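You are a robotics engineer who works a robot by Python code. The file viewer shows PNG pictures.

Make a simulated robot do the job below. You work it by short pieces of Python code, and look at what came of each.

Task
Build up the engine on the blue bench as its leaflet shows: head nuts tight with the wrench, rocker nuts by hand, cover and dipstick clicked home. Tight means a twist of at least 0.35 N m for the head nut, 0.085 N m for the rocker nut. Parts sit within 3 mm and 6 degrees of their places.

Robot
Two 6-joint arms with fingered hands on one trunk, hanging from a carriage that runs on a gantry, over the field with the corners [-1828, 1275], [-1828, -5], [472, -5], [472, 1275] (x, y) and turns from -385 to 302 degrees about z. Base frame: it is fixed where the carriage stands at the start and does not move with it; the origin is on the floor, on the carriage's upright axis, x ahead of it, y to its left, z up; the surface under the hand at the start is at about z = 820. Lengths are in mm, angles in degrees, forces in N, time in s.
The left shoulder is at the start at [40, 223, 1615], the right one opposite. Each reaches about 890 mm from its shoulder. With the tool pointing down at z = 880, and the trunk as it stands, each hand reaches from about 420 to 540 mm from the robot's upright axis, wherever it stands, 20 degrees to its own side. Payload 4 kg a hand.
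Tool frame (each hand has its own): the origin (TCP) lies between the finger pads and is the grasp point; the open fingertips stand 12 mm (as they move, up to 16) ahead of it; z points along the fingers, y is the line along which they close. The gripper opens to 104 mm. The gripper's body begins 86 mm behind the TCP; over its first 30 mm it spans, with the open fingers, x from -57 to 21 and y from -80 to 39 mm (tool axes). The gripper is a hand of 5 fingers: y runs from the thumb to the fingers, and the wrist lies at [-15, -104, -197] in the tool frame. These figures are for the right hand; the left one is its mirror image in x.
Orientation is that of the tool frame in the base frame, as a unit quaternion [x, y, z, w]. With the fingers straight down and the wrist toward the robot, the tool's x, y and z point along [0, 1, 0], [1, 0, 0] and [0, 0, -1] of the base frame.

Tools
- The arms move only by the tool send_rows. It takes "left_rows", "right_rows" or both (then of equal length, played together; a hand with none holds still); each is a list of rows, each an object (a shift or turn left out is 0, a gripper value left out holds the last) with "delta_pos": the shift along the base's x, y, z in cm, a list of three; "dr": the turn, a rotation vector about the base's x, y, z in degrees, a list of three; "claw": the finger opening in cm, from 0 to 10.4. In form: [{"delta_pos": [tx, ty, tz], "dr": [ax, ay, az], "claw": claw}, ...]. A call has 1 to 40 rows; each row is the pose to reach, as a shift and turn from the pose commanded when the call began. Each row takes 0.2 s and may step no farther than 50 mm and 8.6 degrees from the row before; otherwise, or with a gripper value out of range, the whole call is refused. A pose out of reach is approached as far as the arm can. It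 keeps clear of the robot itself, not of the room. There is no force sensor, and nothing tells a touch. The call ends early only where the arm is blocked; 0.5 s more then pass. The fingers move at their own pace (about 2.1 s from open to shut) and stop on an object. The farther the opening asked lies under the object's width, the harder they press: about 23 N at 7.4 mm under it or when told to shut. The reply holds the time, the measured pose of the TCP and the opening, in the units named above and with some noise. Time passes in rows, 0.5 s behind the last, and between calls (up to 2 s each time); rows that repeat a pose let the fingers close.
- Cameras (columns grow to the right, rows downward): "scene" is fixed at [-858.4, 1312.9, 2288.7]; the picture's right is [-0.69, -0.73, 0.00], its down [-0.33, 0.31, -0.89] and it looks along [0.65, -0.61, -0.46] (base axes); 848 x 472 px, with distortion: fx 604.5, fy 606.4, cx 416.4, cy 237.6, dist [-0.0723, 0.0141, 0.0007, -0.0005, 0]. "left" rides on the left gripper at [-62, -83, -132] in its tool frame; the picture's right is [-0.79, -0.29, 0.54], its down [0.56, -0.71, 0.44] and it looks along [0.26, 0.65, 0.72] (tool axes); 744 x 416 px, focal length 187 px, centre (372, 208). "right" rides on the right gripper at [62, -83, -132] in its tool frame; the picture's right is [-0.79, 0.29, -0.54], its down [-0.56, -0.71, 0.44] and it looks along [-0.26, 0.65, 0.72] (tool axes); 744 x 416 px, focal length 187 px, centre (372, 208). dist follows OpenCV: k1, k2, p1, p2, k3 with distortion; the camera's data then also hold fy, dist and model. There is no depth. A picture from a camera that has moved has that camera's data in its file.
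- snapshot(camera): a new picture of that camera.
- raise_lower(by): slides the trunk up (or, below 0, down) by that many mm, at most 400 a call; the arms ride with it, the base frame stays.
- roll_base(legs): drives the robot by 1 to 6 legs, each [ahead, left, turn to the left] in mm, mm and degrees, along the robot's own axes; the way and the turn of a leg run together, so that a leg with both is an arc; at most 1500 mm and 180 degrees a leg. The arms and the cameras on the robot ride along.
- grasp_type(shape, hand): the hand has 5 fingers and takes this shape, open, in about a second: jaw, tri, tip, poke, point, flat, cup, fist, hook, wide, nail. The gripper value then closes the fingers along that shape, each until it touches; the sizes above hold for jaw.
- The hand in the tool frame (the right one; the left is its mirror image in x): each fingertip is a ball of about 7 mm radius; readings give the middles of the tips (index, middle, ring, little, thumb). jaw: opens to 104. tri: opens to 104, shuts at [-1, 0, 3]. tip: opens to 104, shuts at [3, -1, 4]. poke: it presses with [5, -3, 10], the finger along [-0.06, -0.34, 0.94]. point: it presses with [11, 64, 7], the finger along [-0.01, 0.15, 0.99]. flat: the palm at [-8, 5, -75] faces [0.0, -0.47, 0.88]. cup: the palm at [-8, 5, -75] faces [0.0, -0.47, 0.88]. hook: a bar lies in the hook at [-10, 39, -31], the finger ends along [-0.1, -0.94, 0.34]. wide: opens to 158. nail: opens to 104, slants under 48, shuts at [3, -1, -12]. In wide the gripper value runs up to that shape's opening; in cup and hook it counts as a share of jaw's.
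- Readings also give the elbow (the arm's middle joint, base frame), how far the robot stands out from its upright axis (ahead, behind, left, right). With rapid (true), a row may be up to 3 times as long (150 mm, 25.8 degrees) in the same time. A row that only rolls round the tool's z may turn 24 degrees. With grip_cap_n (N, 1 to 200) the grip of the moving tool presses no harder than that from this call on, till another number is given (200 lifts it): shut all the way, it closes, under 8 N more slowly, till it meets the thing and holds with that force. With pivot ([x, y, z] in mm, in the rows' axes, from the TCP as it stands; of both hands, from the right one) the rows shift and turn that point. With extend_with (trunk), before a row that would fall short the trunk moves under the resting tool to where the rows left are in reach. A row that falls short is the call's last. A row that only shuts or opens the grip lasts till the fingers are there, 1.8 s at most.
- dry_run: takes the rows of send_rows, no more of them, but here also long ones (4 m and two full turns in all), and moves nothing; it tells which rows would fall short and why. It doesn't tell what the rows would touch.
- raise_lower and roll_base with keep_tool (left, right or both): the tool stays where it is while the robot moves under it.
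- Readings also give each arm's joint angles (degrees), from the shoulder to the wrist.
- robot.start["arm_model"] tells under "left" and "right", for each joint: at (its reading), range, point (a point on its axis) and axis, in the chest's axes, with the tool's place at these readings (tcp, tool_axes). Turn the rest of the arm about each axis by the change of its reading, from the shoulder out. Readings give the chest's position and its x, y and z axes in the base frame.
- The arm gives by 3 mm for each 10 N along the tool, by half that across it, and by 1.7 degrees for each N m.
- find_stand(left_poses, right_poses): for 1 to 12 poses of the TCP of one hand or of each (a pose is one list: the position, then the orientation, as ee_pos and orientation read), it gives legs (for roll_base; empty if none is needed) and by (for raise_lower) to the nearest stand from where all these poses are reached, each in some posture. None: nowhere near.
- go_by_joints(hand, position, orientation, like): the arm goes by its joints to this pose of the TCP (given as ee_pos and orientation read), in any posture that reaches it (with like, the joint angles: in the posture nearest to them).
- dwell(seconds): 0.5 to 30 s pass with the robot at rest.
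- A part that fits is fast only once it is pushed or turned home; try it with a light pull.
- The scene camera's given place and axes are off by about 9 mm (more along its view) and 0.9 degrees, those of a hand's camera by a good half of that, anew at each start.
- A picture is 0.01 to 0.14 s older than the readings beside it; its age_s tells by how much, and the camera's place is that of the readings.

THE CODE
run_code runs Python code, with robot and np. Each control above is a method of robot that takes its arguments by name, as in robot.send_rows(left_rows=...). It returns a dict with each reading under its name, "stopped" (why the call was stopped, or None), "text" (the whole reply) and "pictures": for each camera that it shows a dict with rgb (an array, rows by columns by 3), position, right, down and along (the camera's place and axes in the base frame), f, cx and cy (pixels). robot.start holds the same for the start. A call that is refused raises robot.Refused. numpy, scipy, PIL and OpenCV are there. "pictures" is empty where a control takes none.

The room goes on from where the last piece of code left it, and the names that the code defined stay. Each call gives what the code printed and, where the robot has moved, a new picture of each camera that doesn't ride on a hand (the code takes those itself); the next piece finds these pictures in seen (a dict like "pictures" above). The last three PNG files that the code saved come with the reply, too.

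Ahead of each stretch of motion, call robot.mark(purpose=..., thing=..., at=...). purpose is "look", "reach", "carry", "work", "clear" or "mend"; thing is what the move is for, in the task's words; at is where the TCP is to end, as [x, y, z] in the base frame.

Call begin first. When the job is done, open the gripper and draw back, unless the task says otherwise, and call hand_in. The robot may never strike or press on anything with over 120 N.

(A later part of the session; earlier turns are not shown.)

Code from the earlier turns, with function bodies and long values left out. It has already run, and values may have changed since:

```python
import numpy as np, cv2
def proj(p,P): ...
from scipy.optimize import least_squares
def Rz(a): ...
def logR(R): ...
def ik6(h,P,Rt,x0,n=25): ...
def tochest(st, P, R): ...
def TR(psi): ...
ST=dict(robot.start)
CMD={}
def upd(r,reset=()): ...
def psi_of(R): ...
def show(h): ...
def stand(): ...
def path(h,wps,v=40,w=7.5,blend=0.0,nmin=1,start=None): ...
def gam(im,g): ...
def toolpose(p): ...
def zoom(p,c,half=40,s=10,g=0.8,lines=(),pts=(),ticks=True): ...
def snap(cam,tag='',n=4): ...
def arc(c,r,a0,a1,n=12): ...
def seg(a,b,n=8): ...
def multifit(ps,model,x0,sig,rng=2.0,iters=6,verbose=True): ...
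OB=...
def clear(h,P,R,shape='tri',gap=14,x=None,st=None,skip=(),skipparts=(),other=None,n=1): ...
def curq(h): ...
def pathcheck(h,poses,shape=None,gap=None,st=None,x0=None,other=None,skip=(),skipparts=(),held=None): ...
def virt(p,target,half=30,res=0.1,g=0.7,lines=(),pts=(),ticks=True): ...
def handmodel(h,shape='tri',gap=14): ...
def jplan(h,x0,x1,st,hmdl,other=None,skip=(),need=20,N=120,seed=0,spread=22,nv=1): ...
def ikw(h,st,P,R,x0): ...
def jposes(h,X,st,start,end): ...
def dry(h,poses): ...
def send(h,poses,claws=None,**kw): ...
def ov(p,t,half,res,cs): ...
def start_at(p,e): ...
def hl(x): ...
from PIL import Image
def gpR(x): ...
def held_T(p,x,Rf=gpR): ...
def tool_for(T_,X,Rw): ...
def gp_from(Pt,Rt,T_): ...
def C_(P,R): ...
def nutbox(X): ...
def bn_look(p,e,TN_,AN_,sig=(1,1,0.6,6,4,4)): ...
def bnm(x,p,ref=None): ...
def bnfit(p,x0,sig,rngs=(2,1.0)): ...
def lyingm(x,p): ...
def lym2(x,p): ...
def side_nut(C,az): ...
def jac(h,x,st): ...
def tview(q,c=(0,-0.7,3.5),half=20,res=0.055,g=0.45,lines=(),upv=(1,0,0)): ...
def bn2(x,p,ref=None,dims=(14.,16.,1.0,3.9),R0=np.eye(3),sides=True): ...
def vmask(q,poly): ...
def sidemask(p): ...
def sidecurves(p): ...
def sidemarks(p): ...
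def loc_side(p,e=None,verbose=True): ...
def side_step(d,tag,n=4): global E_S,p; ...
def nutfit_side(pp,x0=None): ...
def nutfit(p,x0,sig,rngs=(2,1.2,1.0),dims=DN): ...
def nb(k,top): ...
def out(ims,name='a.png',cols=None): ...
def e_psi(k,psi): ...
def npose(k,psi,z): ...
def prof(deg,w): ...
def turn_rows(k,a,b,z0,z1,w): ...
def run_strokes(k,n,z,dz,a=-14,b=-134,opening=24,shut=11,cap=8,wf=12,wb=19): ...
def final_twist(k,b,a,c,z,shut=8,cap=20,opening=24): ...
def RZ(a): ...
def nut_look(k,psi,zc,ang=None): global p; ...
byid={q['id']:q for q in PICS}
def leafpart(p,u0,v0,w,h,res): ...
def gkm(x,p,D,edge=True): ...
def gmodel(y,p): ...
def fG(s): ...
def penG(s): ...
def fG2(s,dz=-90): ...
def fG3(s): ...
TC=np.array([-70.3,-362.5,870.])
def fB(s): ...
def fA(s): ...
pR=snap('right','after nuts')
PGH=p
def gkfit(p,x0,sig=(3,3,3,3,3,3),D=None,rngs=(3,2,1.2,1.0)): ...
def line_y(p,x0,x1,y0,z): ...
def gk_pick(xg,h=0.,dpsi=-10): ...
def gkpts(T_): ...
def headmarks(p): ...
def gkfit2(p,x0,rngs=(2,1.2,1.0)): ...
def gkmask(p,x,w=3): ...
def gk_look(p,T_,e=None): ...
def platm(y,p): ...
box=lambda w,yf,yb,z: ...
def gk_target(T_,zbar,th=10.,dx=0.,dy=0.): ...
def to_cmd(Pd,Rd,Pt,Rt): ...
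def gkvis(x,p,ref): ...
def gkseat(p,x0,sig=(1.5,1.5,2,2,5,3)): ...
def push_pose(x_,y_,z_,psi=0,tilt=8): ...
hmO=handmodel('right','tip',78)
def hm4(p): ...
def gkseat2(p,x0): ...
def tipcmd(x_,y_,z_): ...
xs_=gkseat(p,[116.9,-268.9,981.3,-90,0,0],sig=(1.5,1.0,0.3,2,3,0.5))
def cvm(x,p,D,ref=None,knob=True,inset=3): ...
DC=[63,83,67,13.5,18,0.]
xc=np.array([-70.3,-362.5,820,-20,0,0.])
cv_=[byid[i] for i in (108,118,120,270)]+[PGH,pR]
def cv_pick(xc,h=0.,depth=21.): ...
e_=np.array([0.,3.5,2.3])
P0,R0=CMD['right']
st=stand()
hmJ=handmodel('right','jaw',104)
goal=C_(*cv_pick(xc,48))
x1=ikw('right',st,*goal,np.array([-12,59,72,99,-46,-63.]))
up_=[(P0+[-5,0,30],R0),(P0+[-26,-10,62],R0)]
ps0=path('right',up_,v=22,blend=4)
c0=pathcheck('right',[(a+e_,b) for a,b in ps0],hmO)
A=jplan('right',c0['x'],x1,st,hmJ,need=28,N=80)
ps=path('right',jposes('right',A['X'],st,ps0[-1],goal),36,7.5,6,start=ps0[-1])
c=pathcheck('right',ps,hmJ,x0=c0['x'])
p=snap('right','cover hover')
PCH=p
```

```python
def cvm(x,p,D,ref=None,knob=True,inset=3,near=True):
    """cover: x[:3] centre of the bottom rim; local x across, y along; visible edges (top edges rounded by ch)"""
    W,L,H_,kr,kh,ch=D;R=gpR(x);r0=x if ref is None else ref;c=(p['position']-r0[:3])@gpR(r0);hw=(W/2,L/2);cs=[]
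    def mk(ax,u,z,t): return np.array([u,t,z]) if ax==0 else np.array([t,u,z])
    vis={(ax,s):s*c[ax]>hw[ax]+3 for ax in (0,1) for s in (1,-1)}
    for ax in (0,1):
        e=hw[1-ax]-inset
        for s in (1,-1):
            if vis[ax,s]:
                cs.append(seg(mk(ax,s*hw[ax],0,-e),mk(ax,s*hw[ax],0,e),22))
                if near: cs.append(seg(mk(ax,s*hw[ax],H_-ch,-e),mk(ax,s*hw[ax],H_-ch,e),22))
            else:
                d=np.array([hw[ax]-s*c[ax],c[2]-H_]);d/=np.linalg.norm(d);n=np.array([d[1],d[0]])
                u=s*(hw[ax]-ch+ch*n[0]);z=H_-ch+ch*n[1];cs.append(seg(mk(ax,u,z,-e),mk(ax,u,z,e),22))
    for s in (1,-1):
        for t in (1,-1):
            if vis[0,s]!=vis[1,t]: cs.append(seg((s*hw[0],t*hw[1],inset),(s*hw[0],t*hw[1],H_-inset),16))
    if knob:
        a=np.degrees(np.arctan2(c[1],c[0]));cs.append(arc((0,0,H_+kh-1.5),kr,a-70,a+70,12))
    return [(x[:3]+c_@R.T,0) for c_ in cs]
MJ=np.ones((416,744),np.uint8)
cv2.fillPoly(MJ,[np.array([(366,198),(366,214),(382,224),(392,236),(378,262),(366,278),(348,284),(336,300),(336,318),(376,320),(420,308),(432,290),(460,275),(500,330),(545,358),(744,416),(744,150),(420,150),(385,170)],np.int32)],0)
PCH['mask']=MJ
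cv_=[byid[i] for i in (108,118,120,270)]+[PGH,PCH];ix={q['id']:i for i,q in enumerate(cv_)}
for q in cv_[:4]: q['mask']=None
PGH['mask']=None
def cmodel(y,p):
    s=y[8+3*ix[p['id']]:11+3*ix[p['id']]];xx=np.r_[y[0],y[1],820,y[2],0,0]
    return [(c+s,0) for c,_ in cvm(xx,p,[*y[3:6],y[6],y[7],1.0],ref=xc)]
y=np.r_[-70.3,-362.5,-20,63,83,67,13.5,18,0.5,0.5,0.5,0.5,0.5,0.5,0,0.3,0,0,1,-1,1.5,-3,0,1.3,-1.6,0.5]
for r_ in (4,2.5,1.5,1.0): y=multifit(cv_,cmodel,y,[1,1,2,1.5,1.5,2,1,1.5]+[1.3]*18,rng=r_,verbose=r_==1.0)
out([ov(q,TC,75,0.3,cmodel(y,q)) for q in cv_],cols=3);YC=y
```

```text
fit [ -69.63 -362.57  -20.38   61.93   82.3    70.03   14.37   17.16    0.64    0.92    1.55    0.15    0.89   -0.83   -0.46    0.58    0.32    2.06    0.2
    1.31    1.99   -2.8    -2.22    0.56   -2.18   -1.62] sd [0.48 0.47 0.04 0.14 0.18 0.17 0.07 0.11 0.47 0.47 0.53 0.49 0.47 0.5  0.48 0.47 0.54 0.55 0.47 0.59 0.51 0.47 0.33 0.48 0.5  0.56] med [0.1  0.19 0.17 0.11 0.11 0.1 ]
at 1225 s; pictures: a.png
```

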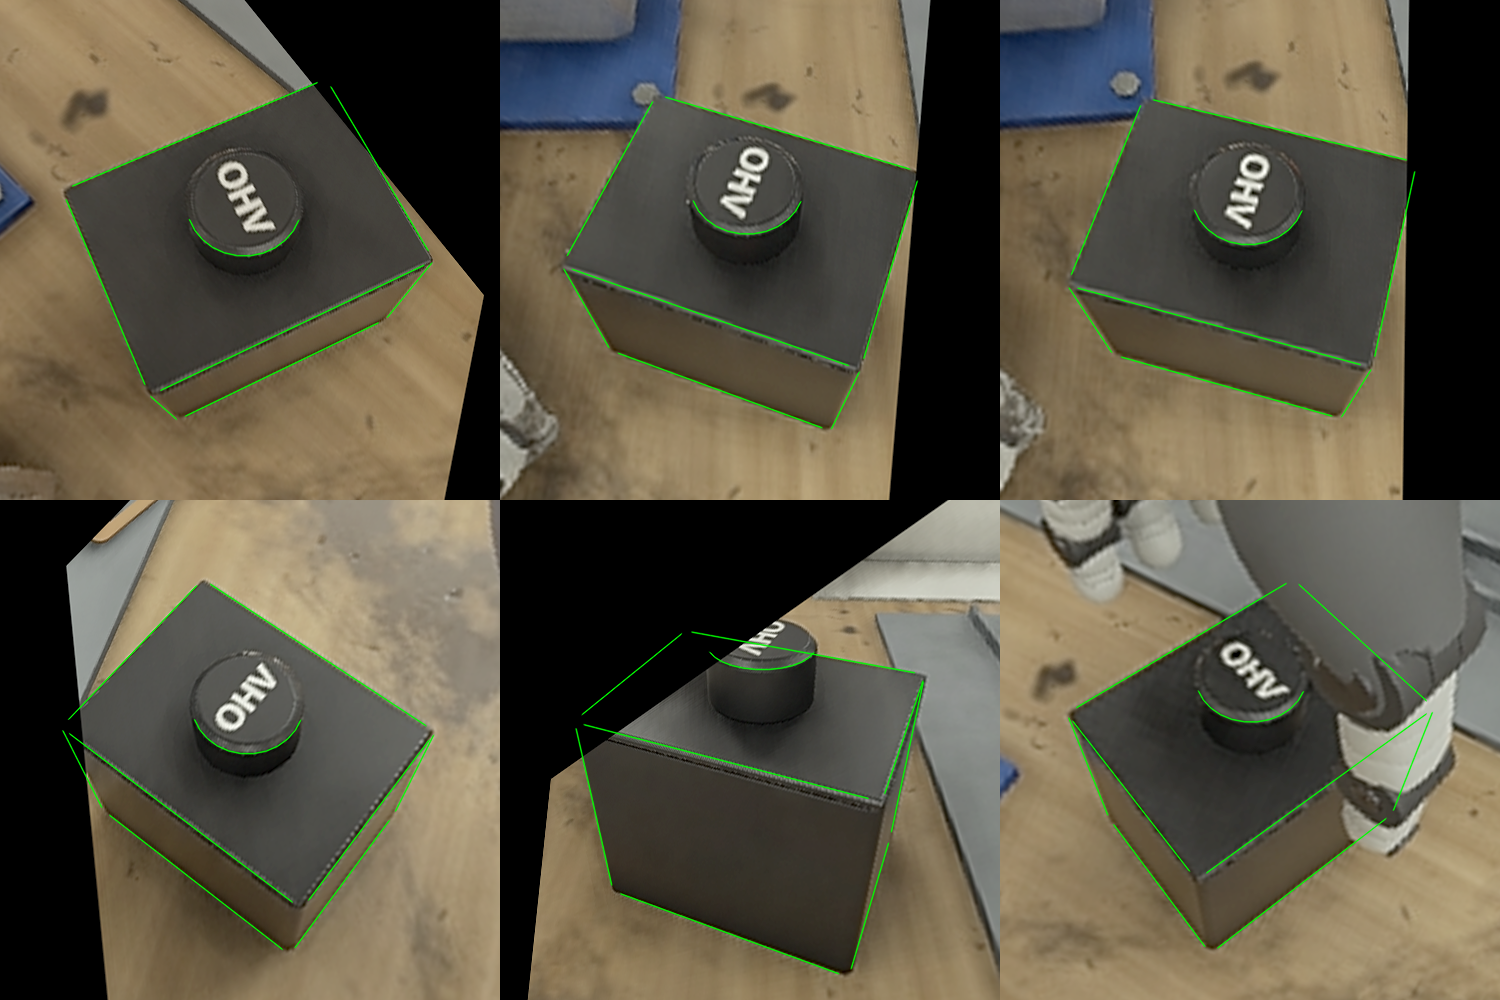

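```python
def cmodel(y,p):
    s=y[8+3*ix[p['id']]:11+3*ix[p['id']]];xx=np.r_[y[0],y[1],820,y[2],0,0]
    return [(c+s,0) for c,_ in cvm(xx,p,[*y[3:6],y[6],y[7],1.0],ref=xc,near=False)]
for r_ in (2,1.2,1.0): y=multifit(cv_,cmodel,y,[1,1,2,1.5,1.5,2,1,1.5]+[1.3]*18,rng=r_,verbose=r_==1.0)
YC=y;out([ov(q,TC,70,0.2,cmodel(y,q)) for q in cv_[-2:]])
```

```text
fit [ -69.73 -362.18  -20.42   60.63   81.25   72.09   14.11   16.05    0.33    1.07    1.75   -0.94    0.52   -0.45   -0.87    0.09    0.08    2.8     0.15
    1.43    3.27   -1.76   -4.21    0.17   -1.79   -1.66] sd [0.48 0.47 0.04 0.15 0.18 0.2  0.09 0.19 0.47 0.47 0.53 0.49 0.47 0.5  0.48 0.47 0.54 0.55 0.47 0.59 0.52 0.48 0.35 0.48 0.5  0.56] med [0.11 0.13 0.19 0.11 0.14 0.1 ]
at 1225 s; pictures: a.png
```

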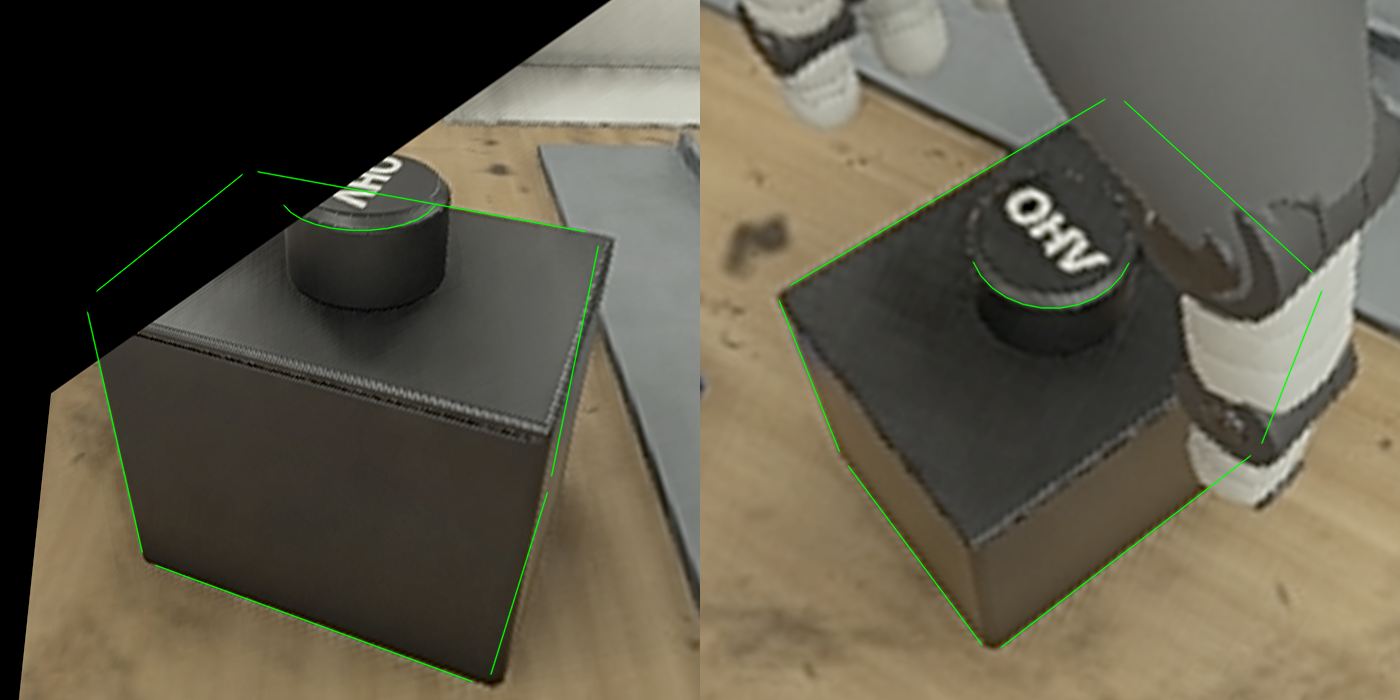

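```python
virt(PGH,TC,70,0.2);VG=PGH['V'];virt(PCH,TC,70,0.2);VC=PCH['V']
def corner(y,a,b,z): return np.r_[y[0],y[1],820]+Rz(y[2])@np.array([a*y[3]/2,b*y[4]/2,z*y[5]])
obs=[(VG,0,(-1,1,0),(143,558)),(VG,0,(-1,-1,0),(504,686)),(VG,0,(-1,-1,1),(553,429)),(VG,0,(1,-1,1),(615,237)),
     (VC,1,(1,1,1),(778-700,292)),(VC,1,(1,1,0),(841-700,457)),(VC,1,(-1,1,0),(990-700,653)),(VC,1,(-1,1,1),(970-700,543))]
def f(y): return np.r_[np.concatenate([(proj(V,corner(y,*c)+y[6+3*k:9+3*k])[0]-uv)/2.5 for V,k,c,uv in obs]),(y[6:]-[1.8,-3.5,0.5,0.5,-1.5,0])/1.2]
s=least_squares(f,np.r_[-70.3,-362.5,-20,63,83,68,np.zeros(6)]);print(s.x,np.round(s.fun,1))
y=YC.copy();y[:6]=s.x[:6];y[7]=18;y[8:20]=[0.5,0.5,0.5,0.5,0.5,0.5,0,0.3,0,0,1,-1];y[20:]=s.x[6:]
for r_ in (3,2,1.2,1.0): y=multifit(cv_,cmodel,y,[1,1,2,0.7,0.7,1,1,1.5]+[1.3]*18,rng=r_,verbose=r_==1.0)
YC=y;out([ov(q,TC,70,0.2,cmodel(y,q)) for q in cv_[-2:]]);out([ov(q,TC,70,0.2,cmodel(y,q)) for q in cv_[:4]],'b.png',cols=2)
```

```text
[ -70.6 -362.7  -20.4   60.9   82.6   68.1    1.7   -3.    -0.3    0.6   -2.     0.7] [ 0.2 -0.1 -0.7  1.   0.4 -1.3  0.2  0.6 -0.1  1.6 -0.4 -1.9  0.2  0.1  0.2 -0.  -0.1  0.4 -0.7  0.1 -0.4  0.6]
fit [ -70.04 -362.5   -20.41   61.02   81.7    71.74   13.55   14.06    0.89    1.14    1.13   -0.15    0.85   -0.97   -0.15    0.39   -0.46    2.7     0.32
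    0.76    0.33   -3.2    -0.14    0.59   -1.84   -1.83] sd [0.48 0.47 0.04 0.15 0.18 0.23 0.1  0.27 0.47 0.47 0.51 0.49 0.47 0.48 0.48 0.47 0.52 0.55 0.47 0.57 0.52 0.47 0.34 0.48 0.5  0.55] med [0.12 0.11 0.17 0.18 0.11 0.1 ]
at 1225 s; pictures: a.png, b.png
```

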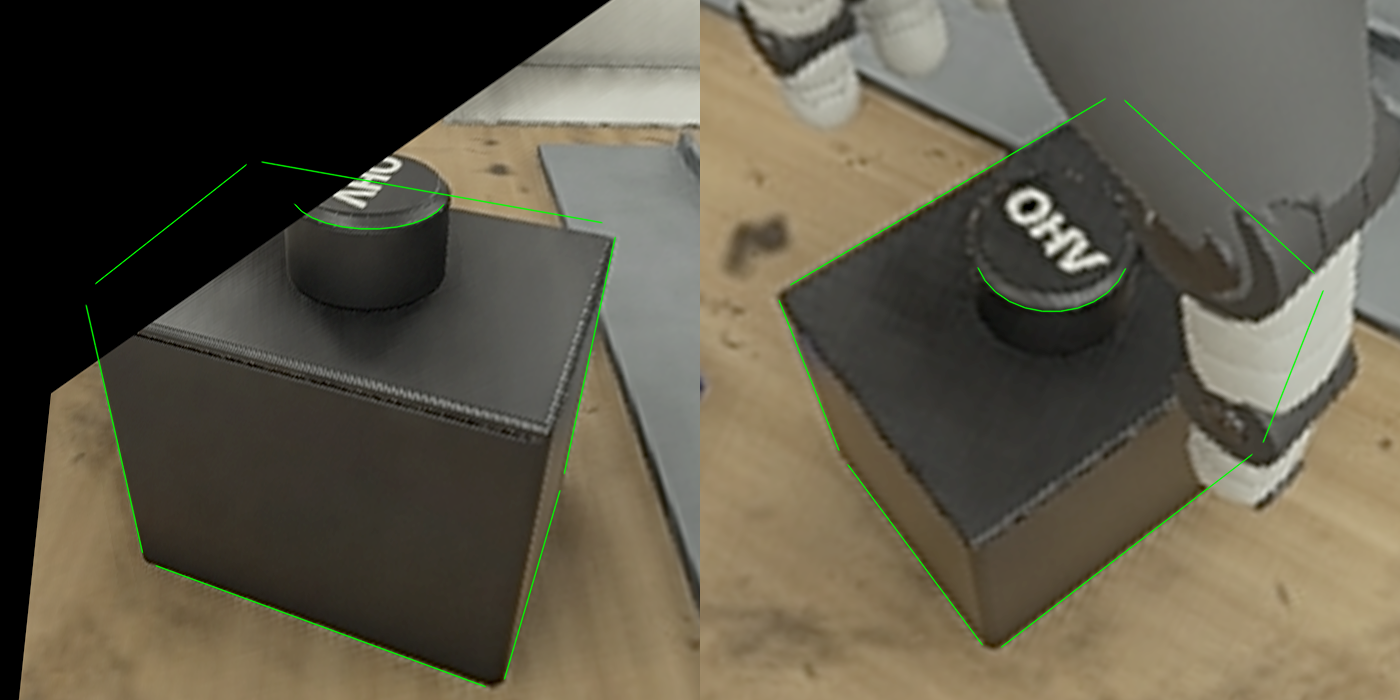

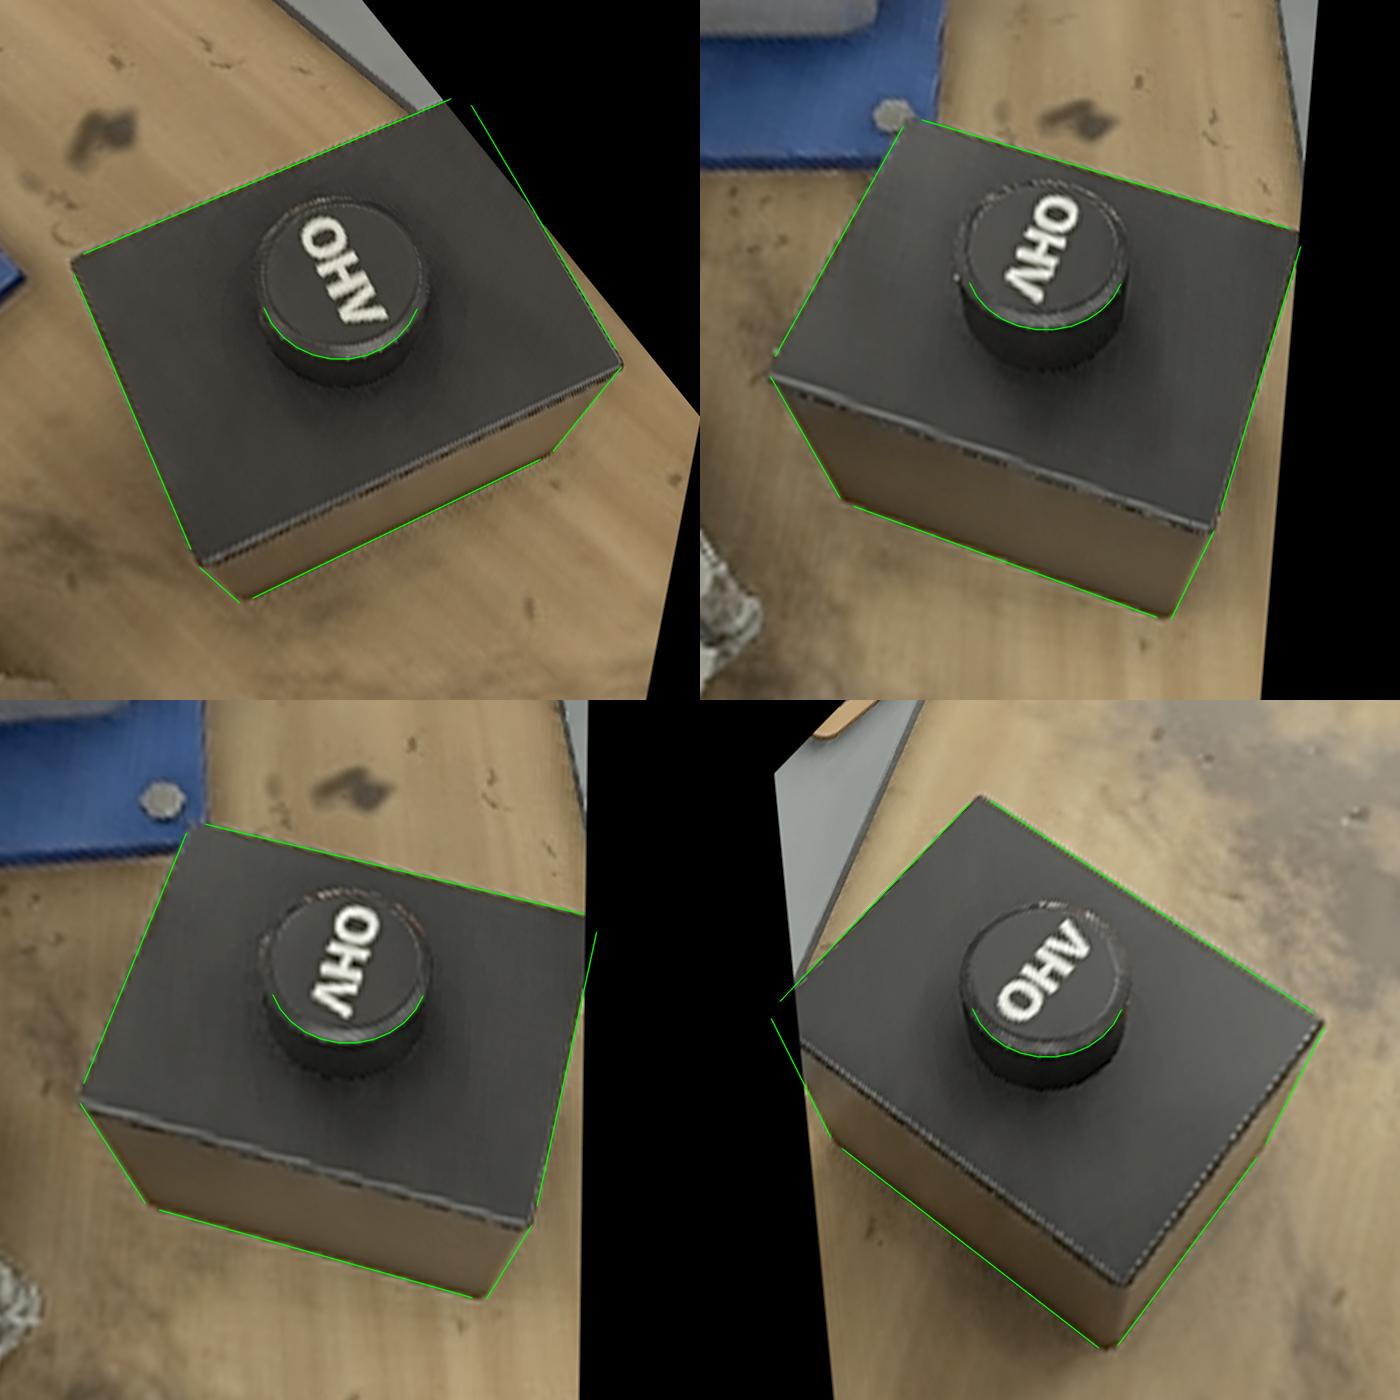

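```python
def cvm(x,p,D,ref=None,knob=True,inset=3,near=False):
    """cover: x[:3] centre of the bottom rim; local x across, y along; D=(W,L,H,kr,kh,overhang)"""
    W,L,H_,kr,kh,oh=D;ch=1.0;R=gpR(x);r0=x if ref is None else ref;c=(p['position']-r0[:3])@gpR(r0);hw=(W/2,L/2);cs=[]
    def mk(ax,u,z,t): return np.array([u,t,z]) if ax==0 else np.array([t,u,z])
    vis={(ax,s):s*c[ax]>(31,41)[ax]+4 for ax in (0,1) for s in (1,-1)}
    for ax in (0,1):
        e=hw[1-ax]-inset
        for s in (1,-1):
            if vis[ax,s]: cs.append(seg(mk(ax,s*hw[ax],0,-e),mk(ax,s*hw[ax],0,e),26))
            else:
                d=np.array([hw[ax]-s*c[ax],c[2]-H_]);d/=np.linalg.norm(d);n=np.array([d[1],d[0]])
                u=s*(hw[ax]+oh-ch+ch*n[0]);z=H_-ch+ch*n[1];cs.append(seg(mk(ax,u,z,-e),mk(ax,u,z,e),22))
    for s in (1,-1):
        for t in (1,-1):
            if vis[0,s]!=vis[1,t]: cs.append(seg((s*hw[0],t*hw[1],inset),(s*hw[0],t*hw[1],H_-12),14))
    if knob:
        a=np.degrees(np.arctan2(c[1],c[0]));cs.append(arc((0,0,H_+kh-1.5),kr,a-70,a+70,12))
    return [(x[:3]+c_@R.T,0) for c_ in cs]
def cmodel(y,p):
    s=y[9+3*ix[p['id']]:12+3*ix[p['id']]];xx=np.r_[y[0],y[1],820,y[2],0,0]
    return [(c+s,0) for c,_ in cvm(xx,p,y[3:9],ref=xc)]
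y=np.r_[YC[:3],61.3,81.9,68.3,13.6,17.5,0.7,YC[8:]]
for r_ in (2.5,1.5,1.2,1.0): y=multifit(cv_,cmodel,y,[1,1,2,0.7,0.7,1,1,1.5,0.5]+[1.3]*18,rng=r_,verbose=r_==1.0)
YC2=y;out([ov(q,TC,70,0.2,cmodel(y,q)) for q in cv_[-2:]+cv_[:2]],cols=2)
```

```text
fit [ -69.69 -362.12  -20.42   60.69   80.8    71.11   14.05   16.68    0.62    0.33    0.73    1.14   -0.76    0.72   -0.55   -0.71    0.18   -0.29    3.04
    0.19    1.91    2.7    -1.87   -3.39    0.22   -1.64   -1.54] sd [0.48 0.47 0.04 0.15 0.18 0.22 0.08 0.18 0.06 0.47 0.47 0.51 0.49 0.47 0.48 0.48 0.47 0.52 0.55 0.47 0.56 0.52 0.47 0.34 0.48 0.5  0.54] med [0.17 0.11 0.19 0.1  0.16 0.06]
at 1225 s; pictures: a.png
```

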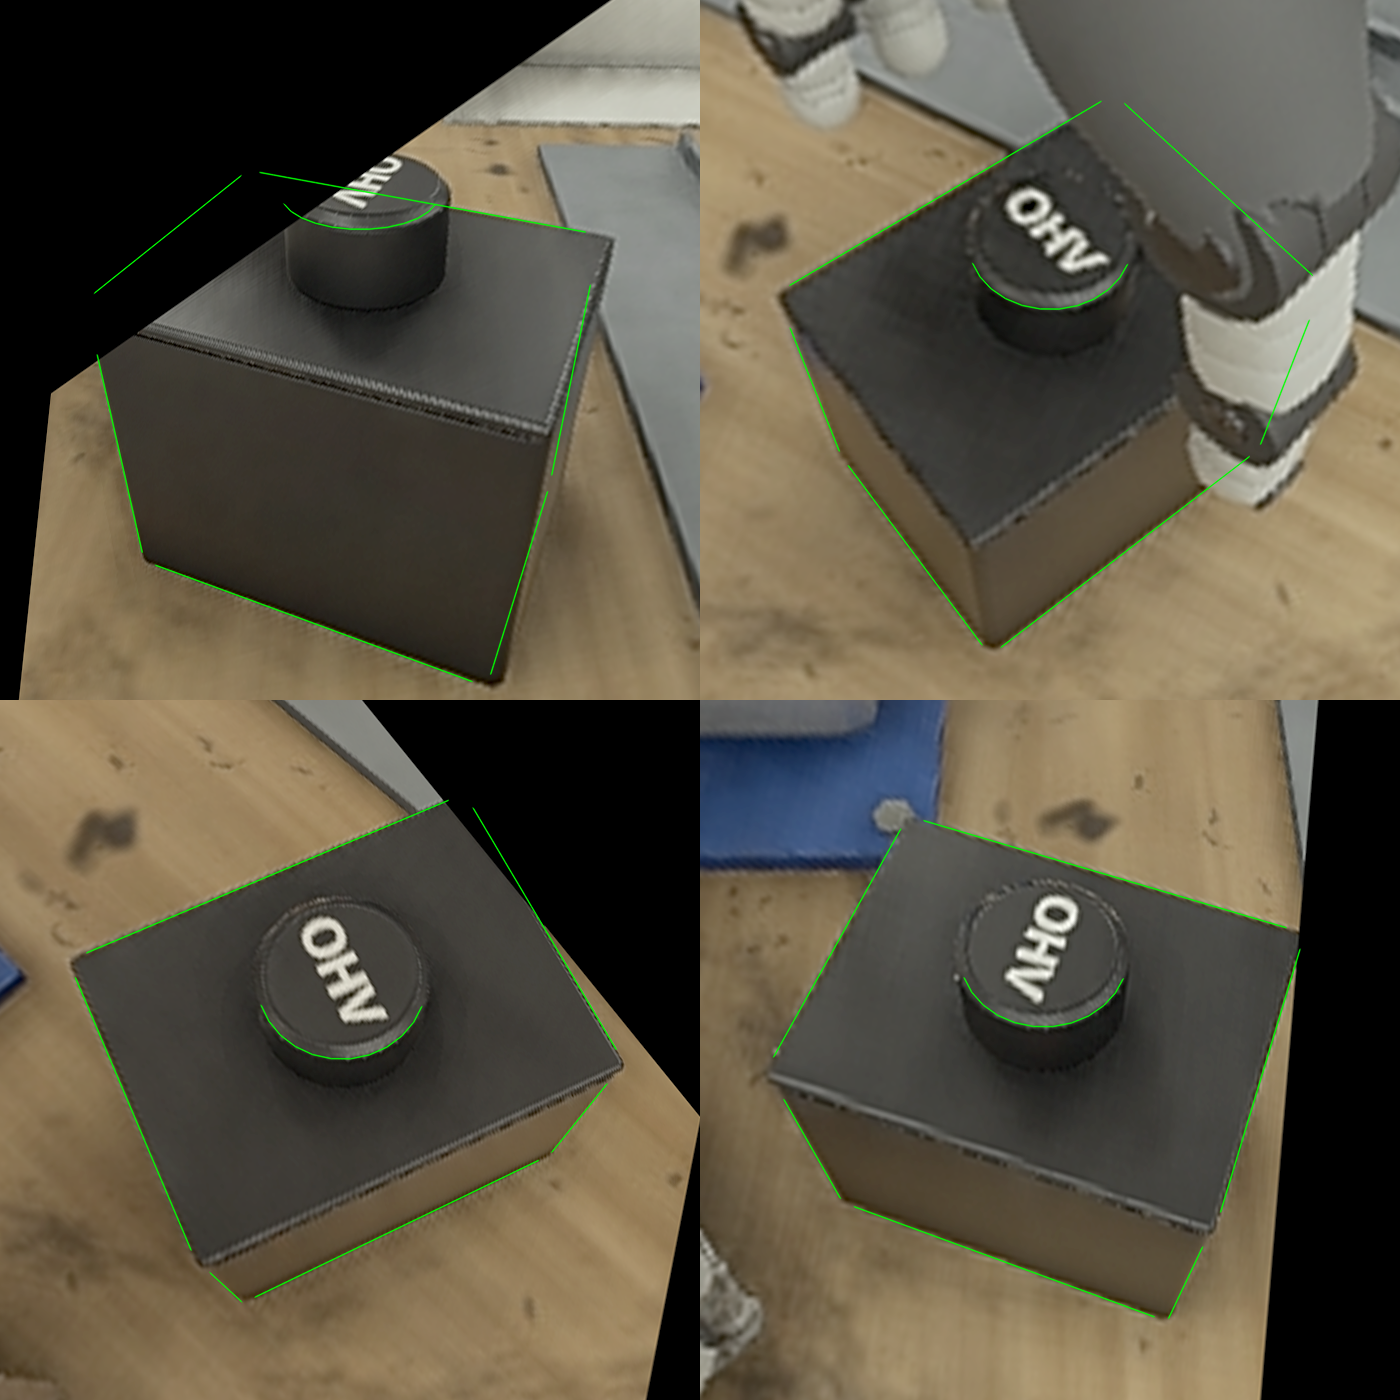

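```python
DC=[61.6,81.7,69.3,13.8,17.3,0.55]
p=PCH;xc2=np.r_[YC2[0]+YC2[-3],YC2[1]+YC2[-2],820-0.5,YC2[2],0,0]
def cvfit(p,x0,sig,rngs=(2.5,1.5,1.0)):
    x=np.array(x0,float)
    for i,r_ in enumerate(rngs):
        rf=x.copy();x=multifit([p],lambda y,p:cvm(y,p,DC,rf),x,list(sig),rng=r_,verbose=i==len(rngs)-1)
    return x
xc2=cvfit(p,xc2,[2,2,1,2,0.2,0.2]);Pt,Rt=toolpose(p);P0,R0=CMD['right']
R=TR(xc2[3]);Pg=np.r_[xc2[:2],xc2[2]+68.5-21+3]+R@[5,0.4,0];Pc,Rc=to_cmd(Pg,R,Pt,Rt);print(Pc-P0,np.degrees(logR(Rc@R0.T)));EC=Pt-P0
ps=path('right',[(Pc+[0,0,30],Rc),(Pc,Rc)],v=14,blend=3)
send('right',ps+[ps[-1]],[86]*(len(ps)-1)+[78,56],grip_cap_n=20);upd(robot.dwell(seconds=0.5));show('right');print(ST['right_fingertips'])
p=snap('right','cover grip');start_at(p,EC);PCG=p
MJ2=np.ones((416,744),np.uint8)
cv2.fillPoly(MJ2,[np.array([(364,205),(364,222),(384,232),(390,240),(378,258),(362,270),(346,276),(338,290),(340,306),(376,314),(420,308),(432,290),(460,275),(500,330),(545,358),(744,416),(744,150),(420,150),(385,170)],np.int32)],0)
p['mask']=MJ2;xc3=cvfit(p,xc2,[2,2,0.7,2,0.3,0.3]);TCV=held_T(p,xc3);print(TCV)
out([ov(p,xc3[:3]+[0,0,40],75,0.17,cvm(xc3,p,DC)),zoom(p,(350,260),half=88,s=5,g=0.6)],'b.png')
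```

```text
fit [ -69.37 -364.18  819.64  -20.41   -0.     -0.39] sd [0.13 0.11 0.34 0.17 0.11 0.12] med [0.1]
[  0.3  -1.2 -45.5] [ 0.  -0.1 -0.5]
right t 1227.9 P [ -69.  -357.7  872.6] err [-0.7  4.8  3.4] rerr [-0.3  0.2  0.8] psi -20.4 tilt 0.2 gap 59.1 q [ -1.8  48.9  57.3  93.1 -50.3 -73.6]
[[9.1, 36.5, 3.4], [-10.4, 36.6, 3.8], [-28.6, 36.9, 1.1], [-50.4, 34.7, -11.9], [0.2, -38.0, 2.6]]
fit [ -71.   -363.35  817.71  -21.87    0.17   -0.6 ] sd [0.14 0.12 0.41 0.19 0.16 0.24] med [0.08]
(array([-4.7, -2.2, 52.4]), array([[-0.,  1., -0.],
       [ 1.,  0., -0.],
       [-0., -0., -1.]]))
at 1228 s; pictures: scene, b.png
```

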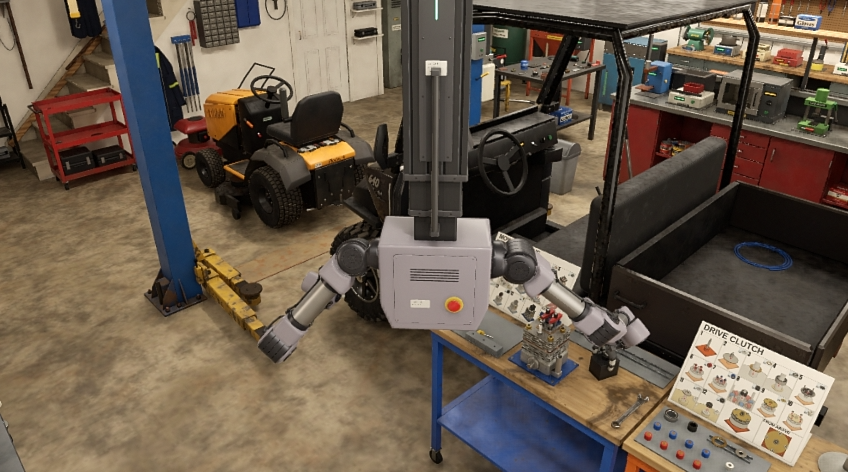

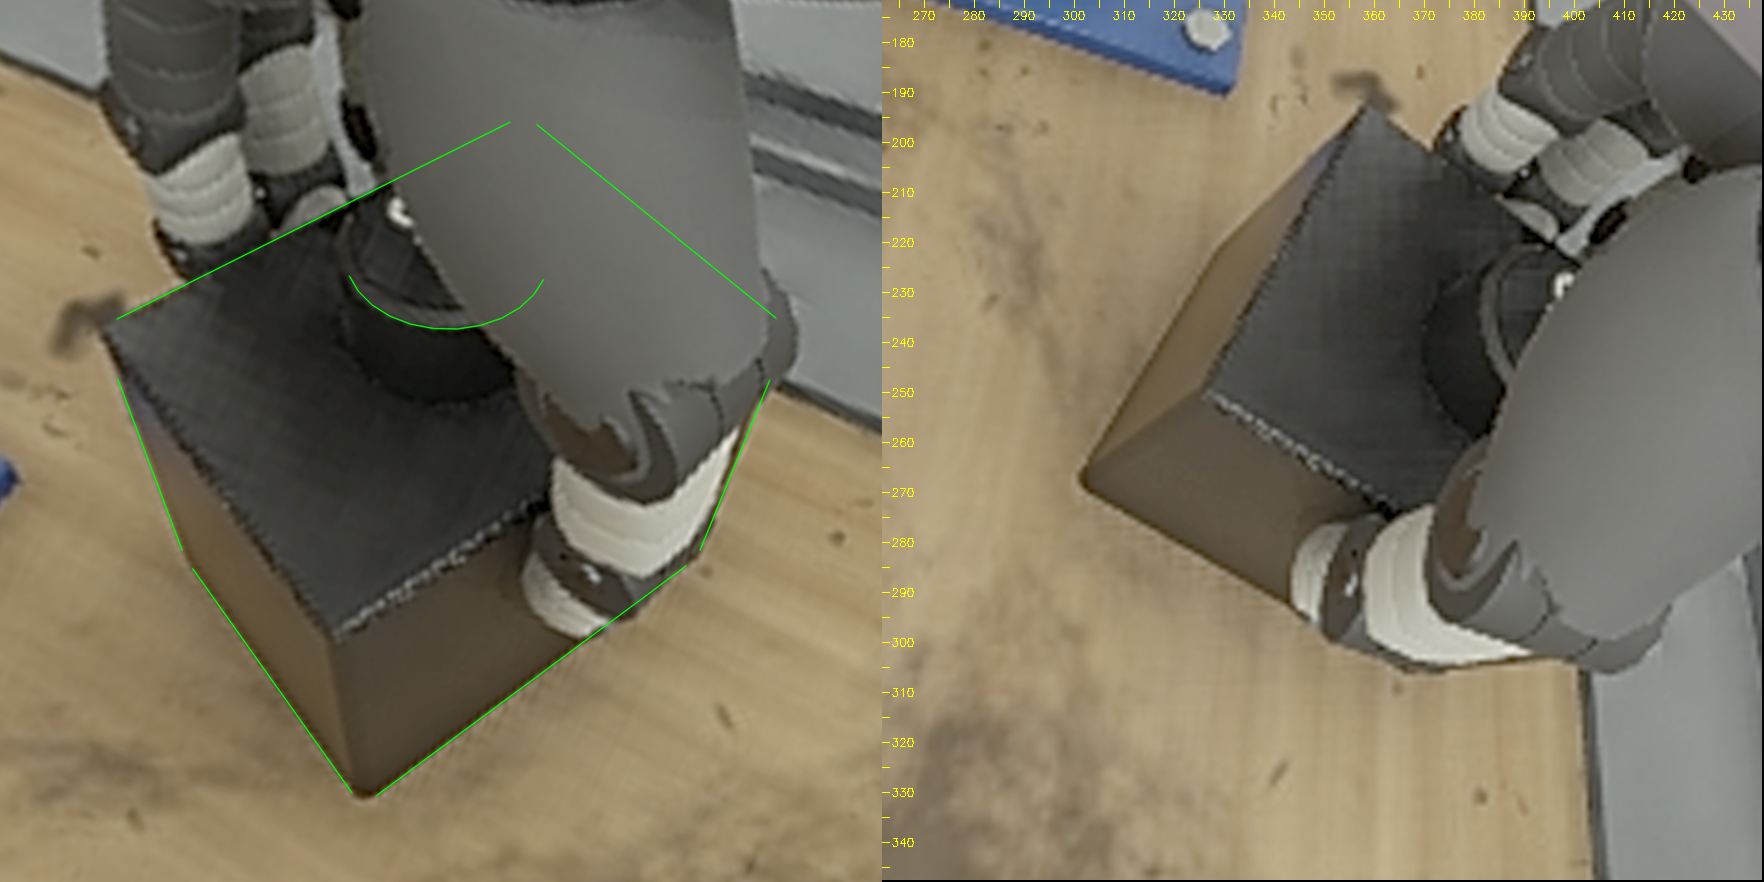

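```python
def cvpts(T_):
    pts=np.vstack([seg((a*30,-40,z),(a*30,40,z),9) for a in (1,-1) for z in (1,30)]+[seg((-30,b*40,z),(30,b*40,z),7) for b in (1,-1) for z in (1,30)])
    return np.c_[T_[0]+pts@T_[1].T,np.full(len(pts),1.)]
CVT=np.array([116.1,-267.3,981.5]);COV=OB.pop('cover');OB.pop('knob')
P0,R0=CMD['right'];Pt,Rt=toolpose(p);e_=np.array([0.3,3.5,2.5]);hmC=handmodel('right','jaw',62)
Pd,Rd=tool_for(TCV,CVT+[0,0,72],np.eye(3));Pc,Rc=Pd-e_,Rd@Rt.T@R0
head=[(P0+[0,0,4],R0),(P0+[0,0,14],R0)]
wps=[(P0+[6,2,70],R0),(np.array([-10,-335,1075.]),Rz(8)@R0),(np.r_[Pc[:2]+[-40,-14],Pc[2]+22],Rz(-3)@Rc),(Pc+[0,0,12],Rc),(Pc,Rc)]
ps=head+path('right',wps,v=26,w=6,blend=14,start=head[-1])
c=pathcheck('right',[(a+e_,b) for a,b in ps[2:]],hmC,held=cvpts(TCV));print(c,len(ps),dry('right',ps))
x_=curq('right');qs=[]
for a,b in ps: x_=ikw('right',stand(),a,b,x_);qs.append(np.round(x_).tolist())
print(qs[::3])
```

```text
{'margin': -37.5, 'clear': (10.5, 'bnL', 'held', 15), 'jump': 45, 'n': 16, 'x': array([-39.9, 112.1, 118.3, 117. , -11.1, -38.4])} 18 (False, 'right hand would fall short: row 10, 11, 12, 13, 14, 15, 16, 17, 18 (row 10: joint 4 at its end (1 is at the shoulder); short by 24.0 mm and 1.0 degrees; another posture of the arm reaches the last pose; with extend_with the robot looks for a place from which the rows are in reach)')
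Traceback (most recent call last):
  File "code696", line 12, in <module>
    for a,b in ps: x_=ikw('right',stand(),a,b,x_);qs.append(np.round(x_).tolist())
                      ~~~^^^^^^^^^^^^^^^^^^^^^^^^
  File "code59", line 36, in ikw
    p,r=tochest(st,P,R);x,e=ik6(h,p,r,x0,60);assert e<0.5,('ik',e);return x
                                                    ^^^^^
AssertionError: ('ik', np.float64(29.611835190328932))
at 1228 s; pictures: scene
```

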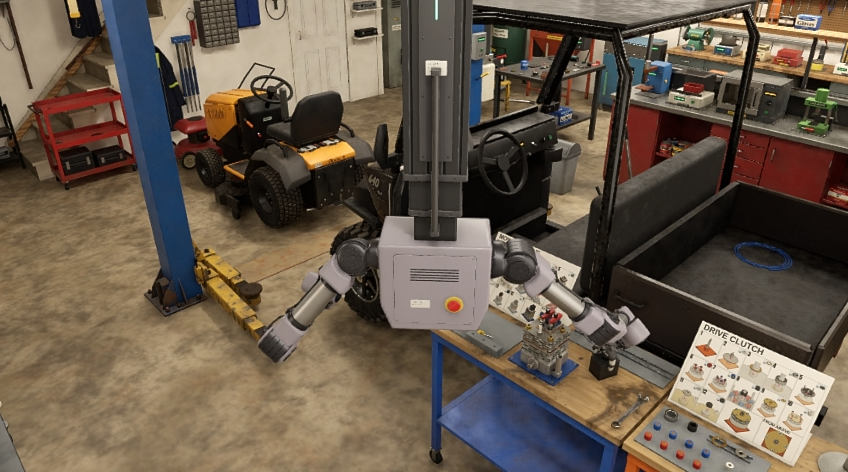

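```python
print(stand()); print(CMD); print(TCV)
```

```text
(134.5, 311.4, np.float64(-47.180176247401306), 1465.9)
{'left': (array([ 693.2,  233.6, 1068.2]), array([[ 0.8,  0.6,  0.1],
       [ 0.6, -0.8, -0.3],
       [-0.1,  0.3, -0.9]])), 'right': (array([ -68.3, -362.5,  869.2]), array([[ 0.4,  0.9,  0. ],
       [ 0.9, -0.4,  0. ],
       [ 0. , -0. , -1. ]]))}
(array([-4.7, -2.2, 52.4]), array([[-0.,  1., -0.],
       [ 1.,  0., -0.],
       [-0., -0., -1.]]))
at 1228 s; pictures: none, as the robot has not moved
```

```python
st=stand();x0=curq('right');print(x0)
held=cvpts(TCV)
Pc,Rc=CMD['right']
# goal: rim at 1058 above the seat
Pg,Rg=tool_for(TCV,(116.1,-267.3,1058),np.eye(3));print(Pg,psi_of(Rg))
for mid in [[(Pc+[0,0,60],Rc),((-30,-340,1085),TR(-20)),((20,-310,1108),TR(-15))],
            [(Pc+[0,0,40],Rc),((-50,-350,1000),TR(0)),((-20,-330,1095),TR(5)),((20,-310,1108),TR(5))],
            [(Pc+[0,0,40],Rc),((-60,-350,1000),TR(-35)),((-20,-330,1095),TR(-40)),((20,-310,1108),TR(-35))],
            [(Pc+[0,0,40],Rc),((-40,-370,1000),TR(-10)),((0,-360,1095),TR(0)),((60,-320,1108),TR(0))],
            [(Pc+[0,0,40],Rc),((-60,-310,1000),TR(-10)),((-30,-280,1095),TR(0)),((40,-270,1110),TR(0))],
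            ]:
    ps=path('right',mid+[(Pg,Rg)],35,6,25)
    X=[];x=x0
    for P,R in ps:
        p_,r_=tochest(st,P,R);x,e=ik6('right',p_,r_,x,40);X.append(np.r_[P,psi_of(R),x,e])
    print(np.round(X).astype(int));print(dry('right',ps))
```

```text
[ -1.8  48.9  57.3  93.1 -50.3 -73.6]
[ 118.7 -262.3 1110.4] 1.50792283330672
[[ -68 -362  886  -21   -4   51   61   94  -50  -70    0]
 [ -68 -362  920  -21  -10   56   70   96  -47  -63    0]
 [ -63 -359  953  -21  -17   63   78  100  -42  -57    0]
 [ -55 -354  985  -21  -25   72   86  106  -35  -53    0]
 [ -47 -350 1017  -20  -37   87   90  128  -24  -59    0]
 [ -39 -345 1050  -20  -50  106   84  164  -23  -93   14]
 [ -27 -338 1080  -20  -44  106   89  164  -22  -79   39]
 [  -3 -324 1097  -17  -42  109   92  164  -23  -77   53]
 [  25 -308 1107  -14  -36  103  103  139  -21  -59   42]
 [  55 -293 1109   -9  -40  110  107  132  -18  -49   25]
 [  85 -278 1110   -4  -38  112  112  139  -13  -57   23]
 [ 108 -267 1110    0  -42  120  110  164  -13  -81    4]
 [ 119 -262 1110    2  -44  125  109  164  -14  -92   58]]
(False, 'right hand would fall short: row 6, 7, 8, 9, 10, 11, 12, 13 (row 6: joint 4 at its end (1 is at the shoulder); short by 23.0 mm and 0.0 degrees; another posture of the arm reaches the last pose; with extend_with the robot looks for a place from which the rows are in reach)')
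[[ -68 -362  887  -21   -4   51   61   94  -50  -70    0]
 [ -66 -361  922  -18   -9   56   69   97  -49  -66    0]
 [ -60 -357  948  -12  -11   60   73  101  -52  -69    0]
 [ -55 -354  974   -6  -13   64   76  105  -54  -71    0]
 [ -48 -349 1004    0  -15   70   80  110  -55  -74    0]
 [ -38 -342 1037    2  -22   79   86  120  -50  -74    0]
 [ -28 -335 1070    4  -39  100   86  153  -40  -92    0]
 [  -9 -325 1097    5  -32   98   94  139  -38  -78   28]
 [  21 -310 1106    5  -29   97  102  125  -35  -63   29]
 [  52 -294 1109    4  -28   95  108  115  -33  -50   22]
 [  84 -279 1110    3  -34  105  113  122  -23  -49    6]
 [ 108 -268 1110    2  -34  103  118  109  -21  -36    0]
 [ 119 -262 1110    2  -39  111  118  117  -13  -39    0]]
(False, "right hand would fall short: row 7, 8, 9, 10, 11, 12, 13 (row 7: the arm can't take that pose from this posture; short by 6.0 mm and 0.0 degrees; another posture of the arm reaches the last pose; with extend_with the robot looks for a place from which the rows are in reach)")
[[ -68 -362  886  -21   -4   51   61   94  -50  -70    0]
 [ -67 -361  919  -23  -12   57   72   96  -44  -60    0]
 [ -64 -357  952  -28  -22   65   83   96  -34  -46    0]
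 [ -61 -352  985  -33  -36   78   92   98  -19  -31    0]
 [ -53 -346 1017  -36  -52  102   86  164  -12  -88   69]
 [ -40 -340 1047  -37  -48  102   88  164  -14  -70  105]
 [ -27 -334 1077  -39  -50  108   86  164  -16  -78   62]
 [  -5 -323 1099  -38  -43  105   96  144  -14  -45   59]
 [  23 -309 1107  -33  -47  114   94  164  -14  -73   60]
 [  40 -300 1108  -28  -45  113   99  164  -13  -66   55]
 [  55 -293 1109  -22  -41  111  107  141  -10  -50   53]
 [  71 -285 1109  -16  -42  117  105  164  -11  -75   42]
 [  86 -278 1110  -11  -42  119  107  164  -11  -78   25]
 [ 102 -271 1110   -5  -43  122  107  164  -12  -88   11]
 [ 113 -265 1110    0  -42  121  112  162  -12  -76    1]
 [ 119 -262 1110    2  -39  113  118  122  -12  -44    0]]
(False, "right hand would fall short: row 5, 6, 7, 8, 9, 10, 11, 12, 13, 14, 15, 16 (row 5: the arm can't take that pose from this posture; short by 19.0 mm and 2.0 degrees; another posture of the arm reaches the last pose; with extend_with the robot looks for a place from which the rows are in reach)")
[[ -68 -362  886  -21   -4   51   61   94  -50  -70    0]
 [ -64 -363  919  -20   -9   56   69   96  -48  -65    0]
 [ -55 -366  951  -16  -11   60   74   98  -50  -63    0]
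 [ -45 -369  983  -12  -12   65   78  101  -51  -63    0]
 [ -34 -368 1015   -8  -14   69   82  105  -52  -62    0]
 [ -21 -365 1046   -5  -16   75   86  110  -51  -62    0]
 [  -8 -362 1077   -2  -18   81   90  115  -50  -63    0]
 [  15 -350 1098    0  -21   87   95  120  -46  -62    0]
 [  42 -332 1104    0  -25   92  101  120  -39  -57    0]
 [  68 -311 1108    0  -26   93  107  114  -34  -48    0]
 [  92 -288 1109    1  -23   87  114   99  -38  -36    0]
 [ 110 -271 1110    1  -18   79  118   88  -46  -29    0]
 [ 119 -262 1110    2  -16   75  120   84  -50  -26    0]]
(True, 'every row is in reach')
[[ -68 -362  886  -21   -4   51   61   94  -50  -70    0]
 [ -67 -356  919  -20  -12   57   71   97  -47  -64    0]
 [ -65 -339  949  -16  -21   65   80  105  -42  -63    0]
 [ -62 -322  978  -13  -32   76   87  119  -34  -68    0]
 [ -57 -308 1009   -9  -50   98   86  164  -28 -100   14]
 [ -47 -297 1040   -6  -41   95   90  148  -34  -90  101]
 [ -38 -288 1071   -3  -38   96   95  139  -30  -75   54]
 [ -18 -279 1096    0  -34   99   99  139  -31  -73   68]
 [  14 -274 1105    0  -33  101  103  139  -30  -69   51]
 [  48 -269 1109    0  -42  108  116  111  -13  -37   46]
 [  82 -266 1110    1  -40  108  118  106  -12  -31   25]
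 [ 107 -263 1110    1  -29   94  119   97  -29  -29    1]
 [ 119 -262 1110    2  -39  111  118  117  -13  -39    0]]
(False, 'right hand would fall short: row 5, 6, 7, 8, 9, 10, 11, 12, 13 (row 5: joint 4 at its end (1 is at the shoulder); short by 5.0 mm and 0.0 degrees; another posture of the arm reaches the last pose; with extend_with the robot looks for a place from which the rows are in reach)')
at 1228 s; pictures: scene
```

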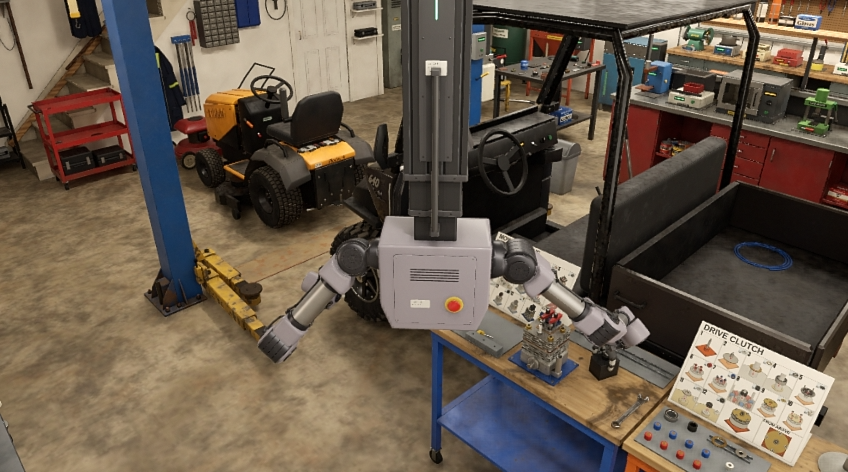

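```python
mid=[(Pc+[0,0,40],Rc),((-45,-372,1000),TR(-10)),((-5,-362,1100),TR(0)),((60,-320,1114),TR(0))]
ps=path('right',mid+[(Pg+[0,0,2],Rg)],35,6,25)
print(pathcheck('right',ps,'jaw',62,held=held),dry('right',ps))
robot.mark(purpose='carry',thing='cover',at=[118.7,-262.3,1034])
send('right',path('right',[(Pc+[0,0,35],Rc)],18,5));upd(robot.dwell(seconds=0.5));show('right')
p=snap('right','cover lifted');PCL=p
Pt,Rt=toolpose(p);x=gp_from(Pt,Rt,TCV);print(x)
out([p['rgb'],ov(p,x[:3]+[0,0,30],70,0.25,cvm(x,p,DC))])
```

```text
{'margin': -1.1, 'clear': (12.2, 'table', 'held', 0), 'jump': 19, 'n': 13, 'x': array([-37.2, 108.7, 119. , 110.9, -14.9, -34.7])} (False, "right hand would fall short: row 9, 10, 11, 12 (row 9: the arm can't take that pose from this posture; short by 22.0 mm and 0.0 degrees; another posture of the arm reaches the last pose; with extend_with the robot looks for a place from which the rows are in reach)")
right t 1229.7 P [ -68.5 -358.6  906.5] err [-0.2  3.9  2.3] rerr [-0.3  0.2  0.8] psi -20.4 tilt 0.2 gap 59.1 q [ -8.8  54.5  67.6  95.6 -47.5 -66.1]
[ -71.  -361.4  853.   -21.9    0.3   -0.5]
at 1230 s; pictures: scene, a.png
```

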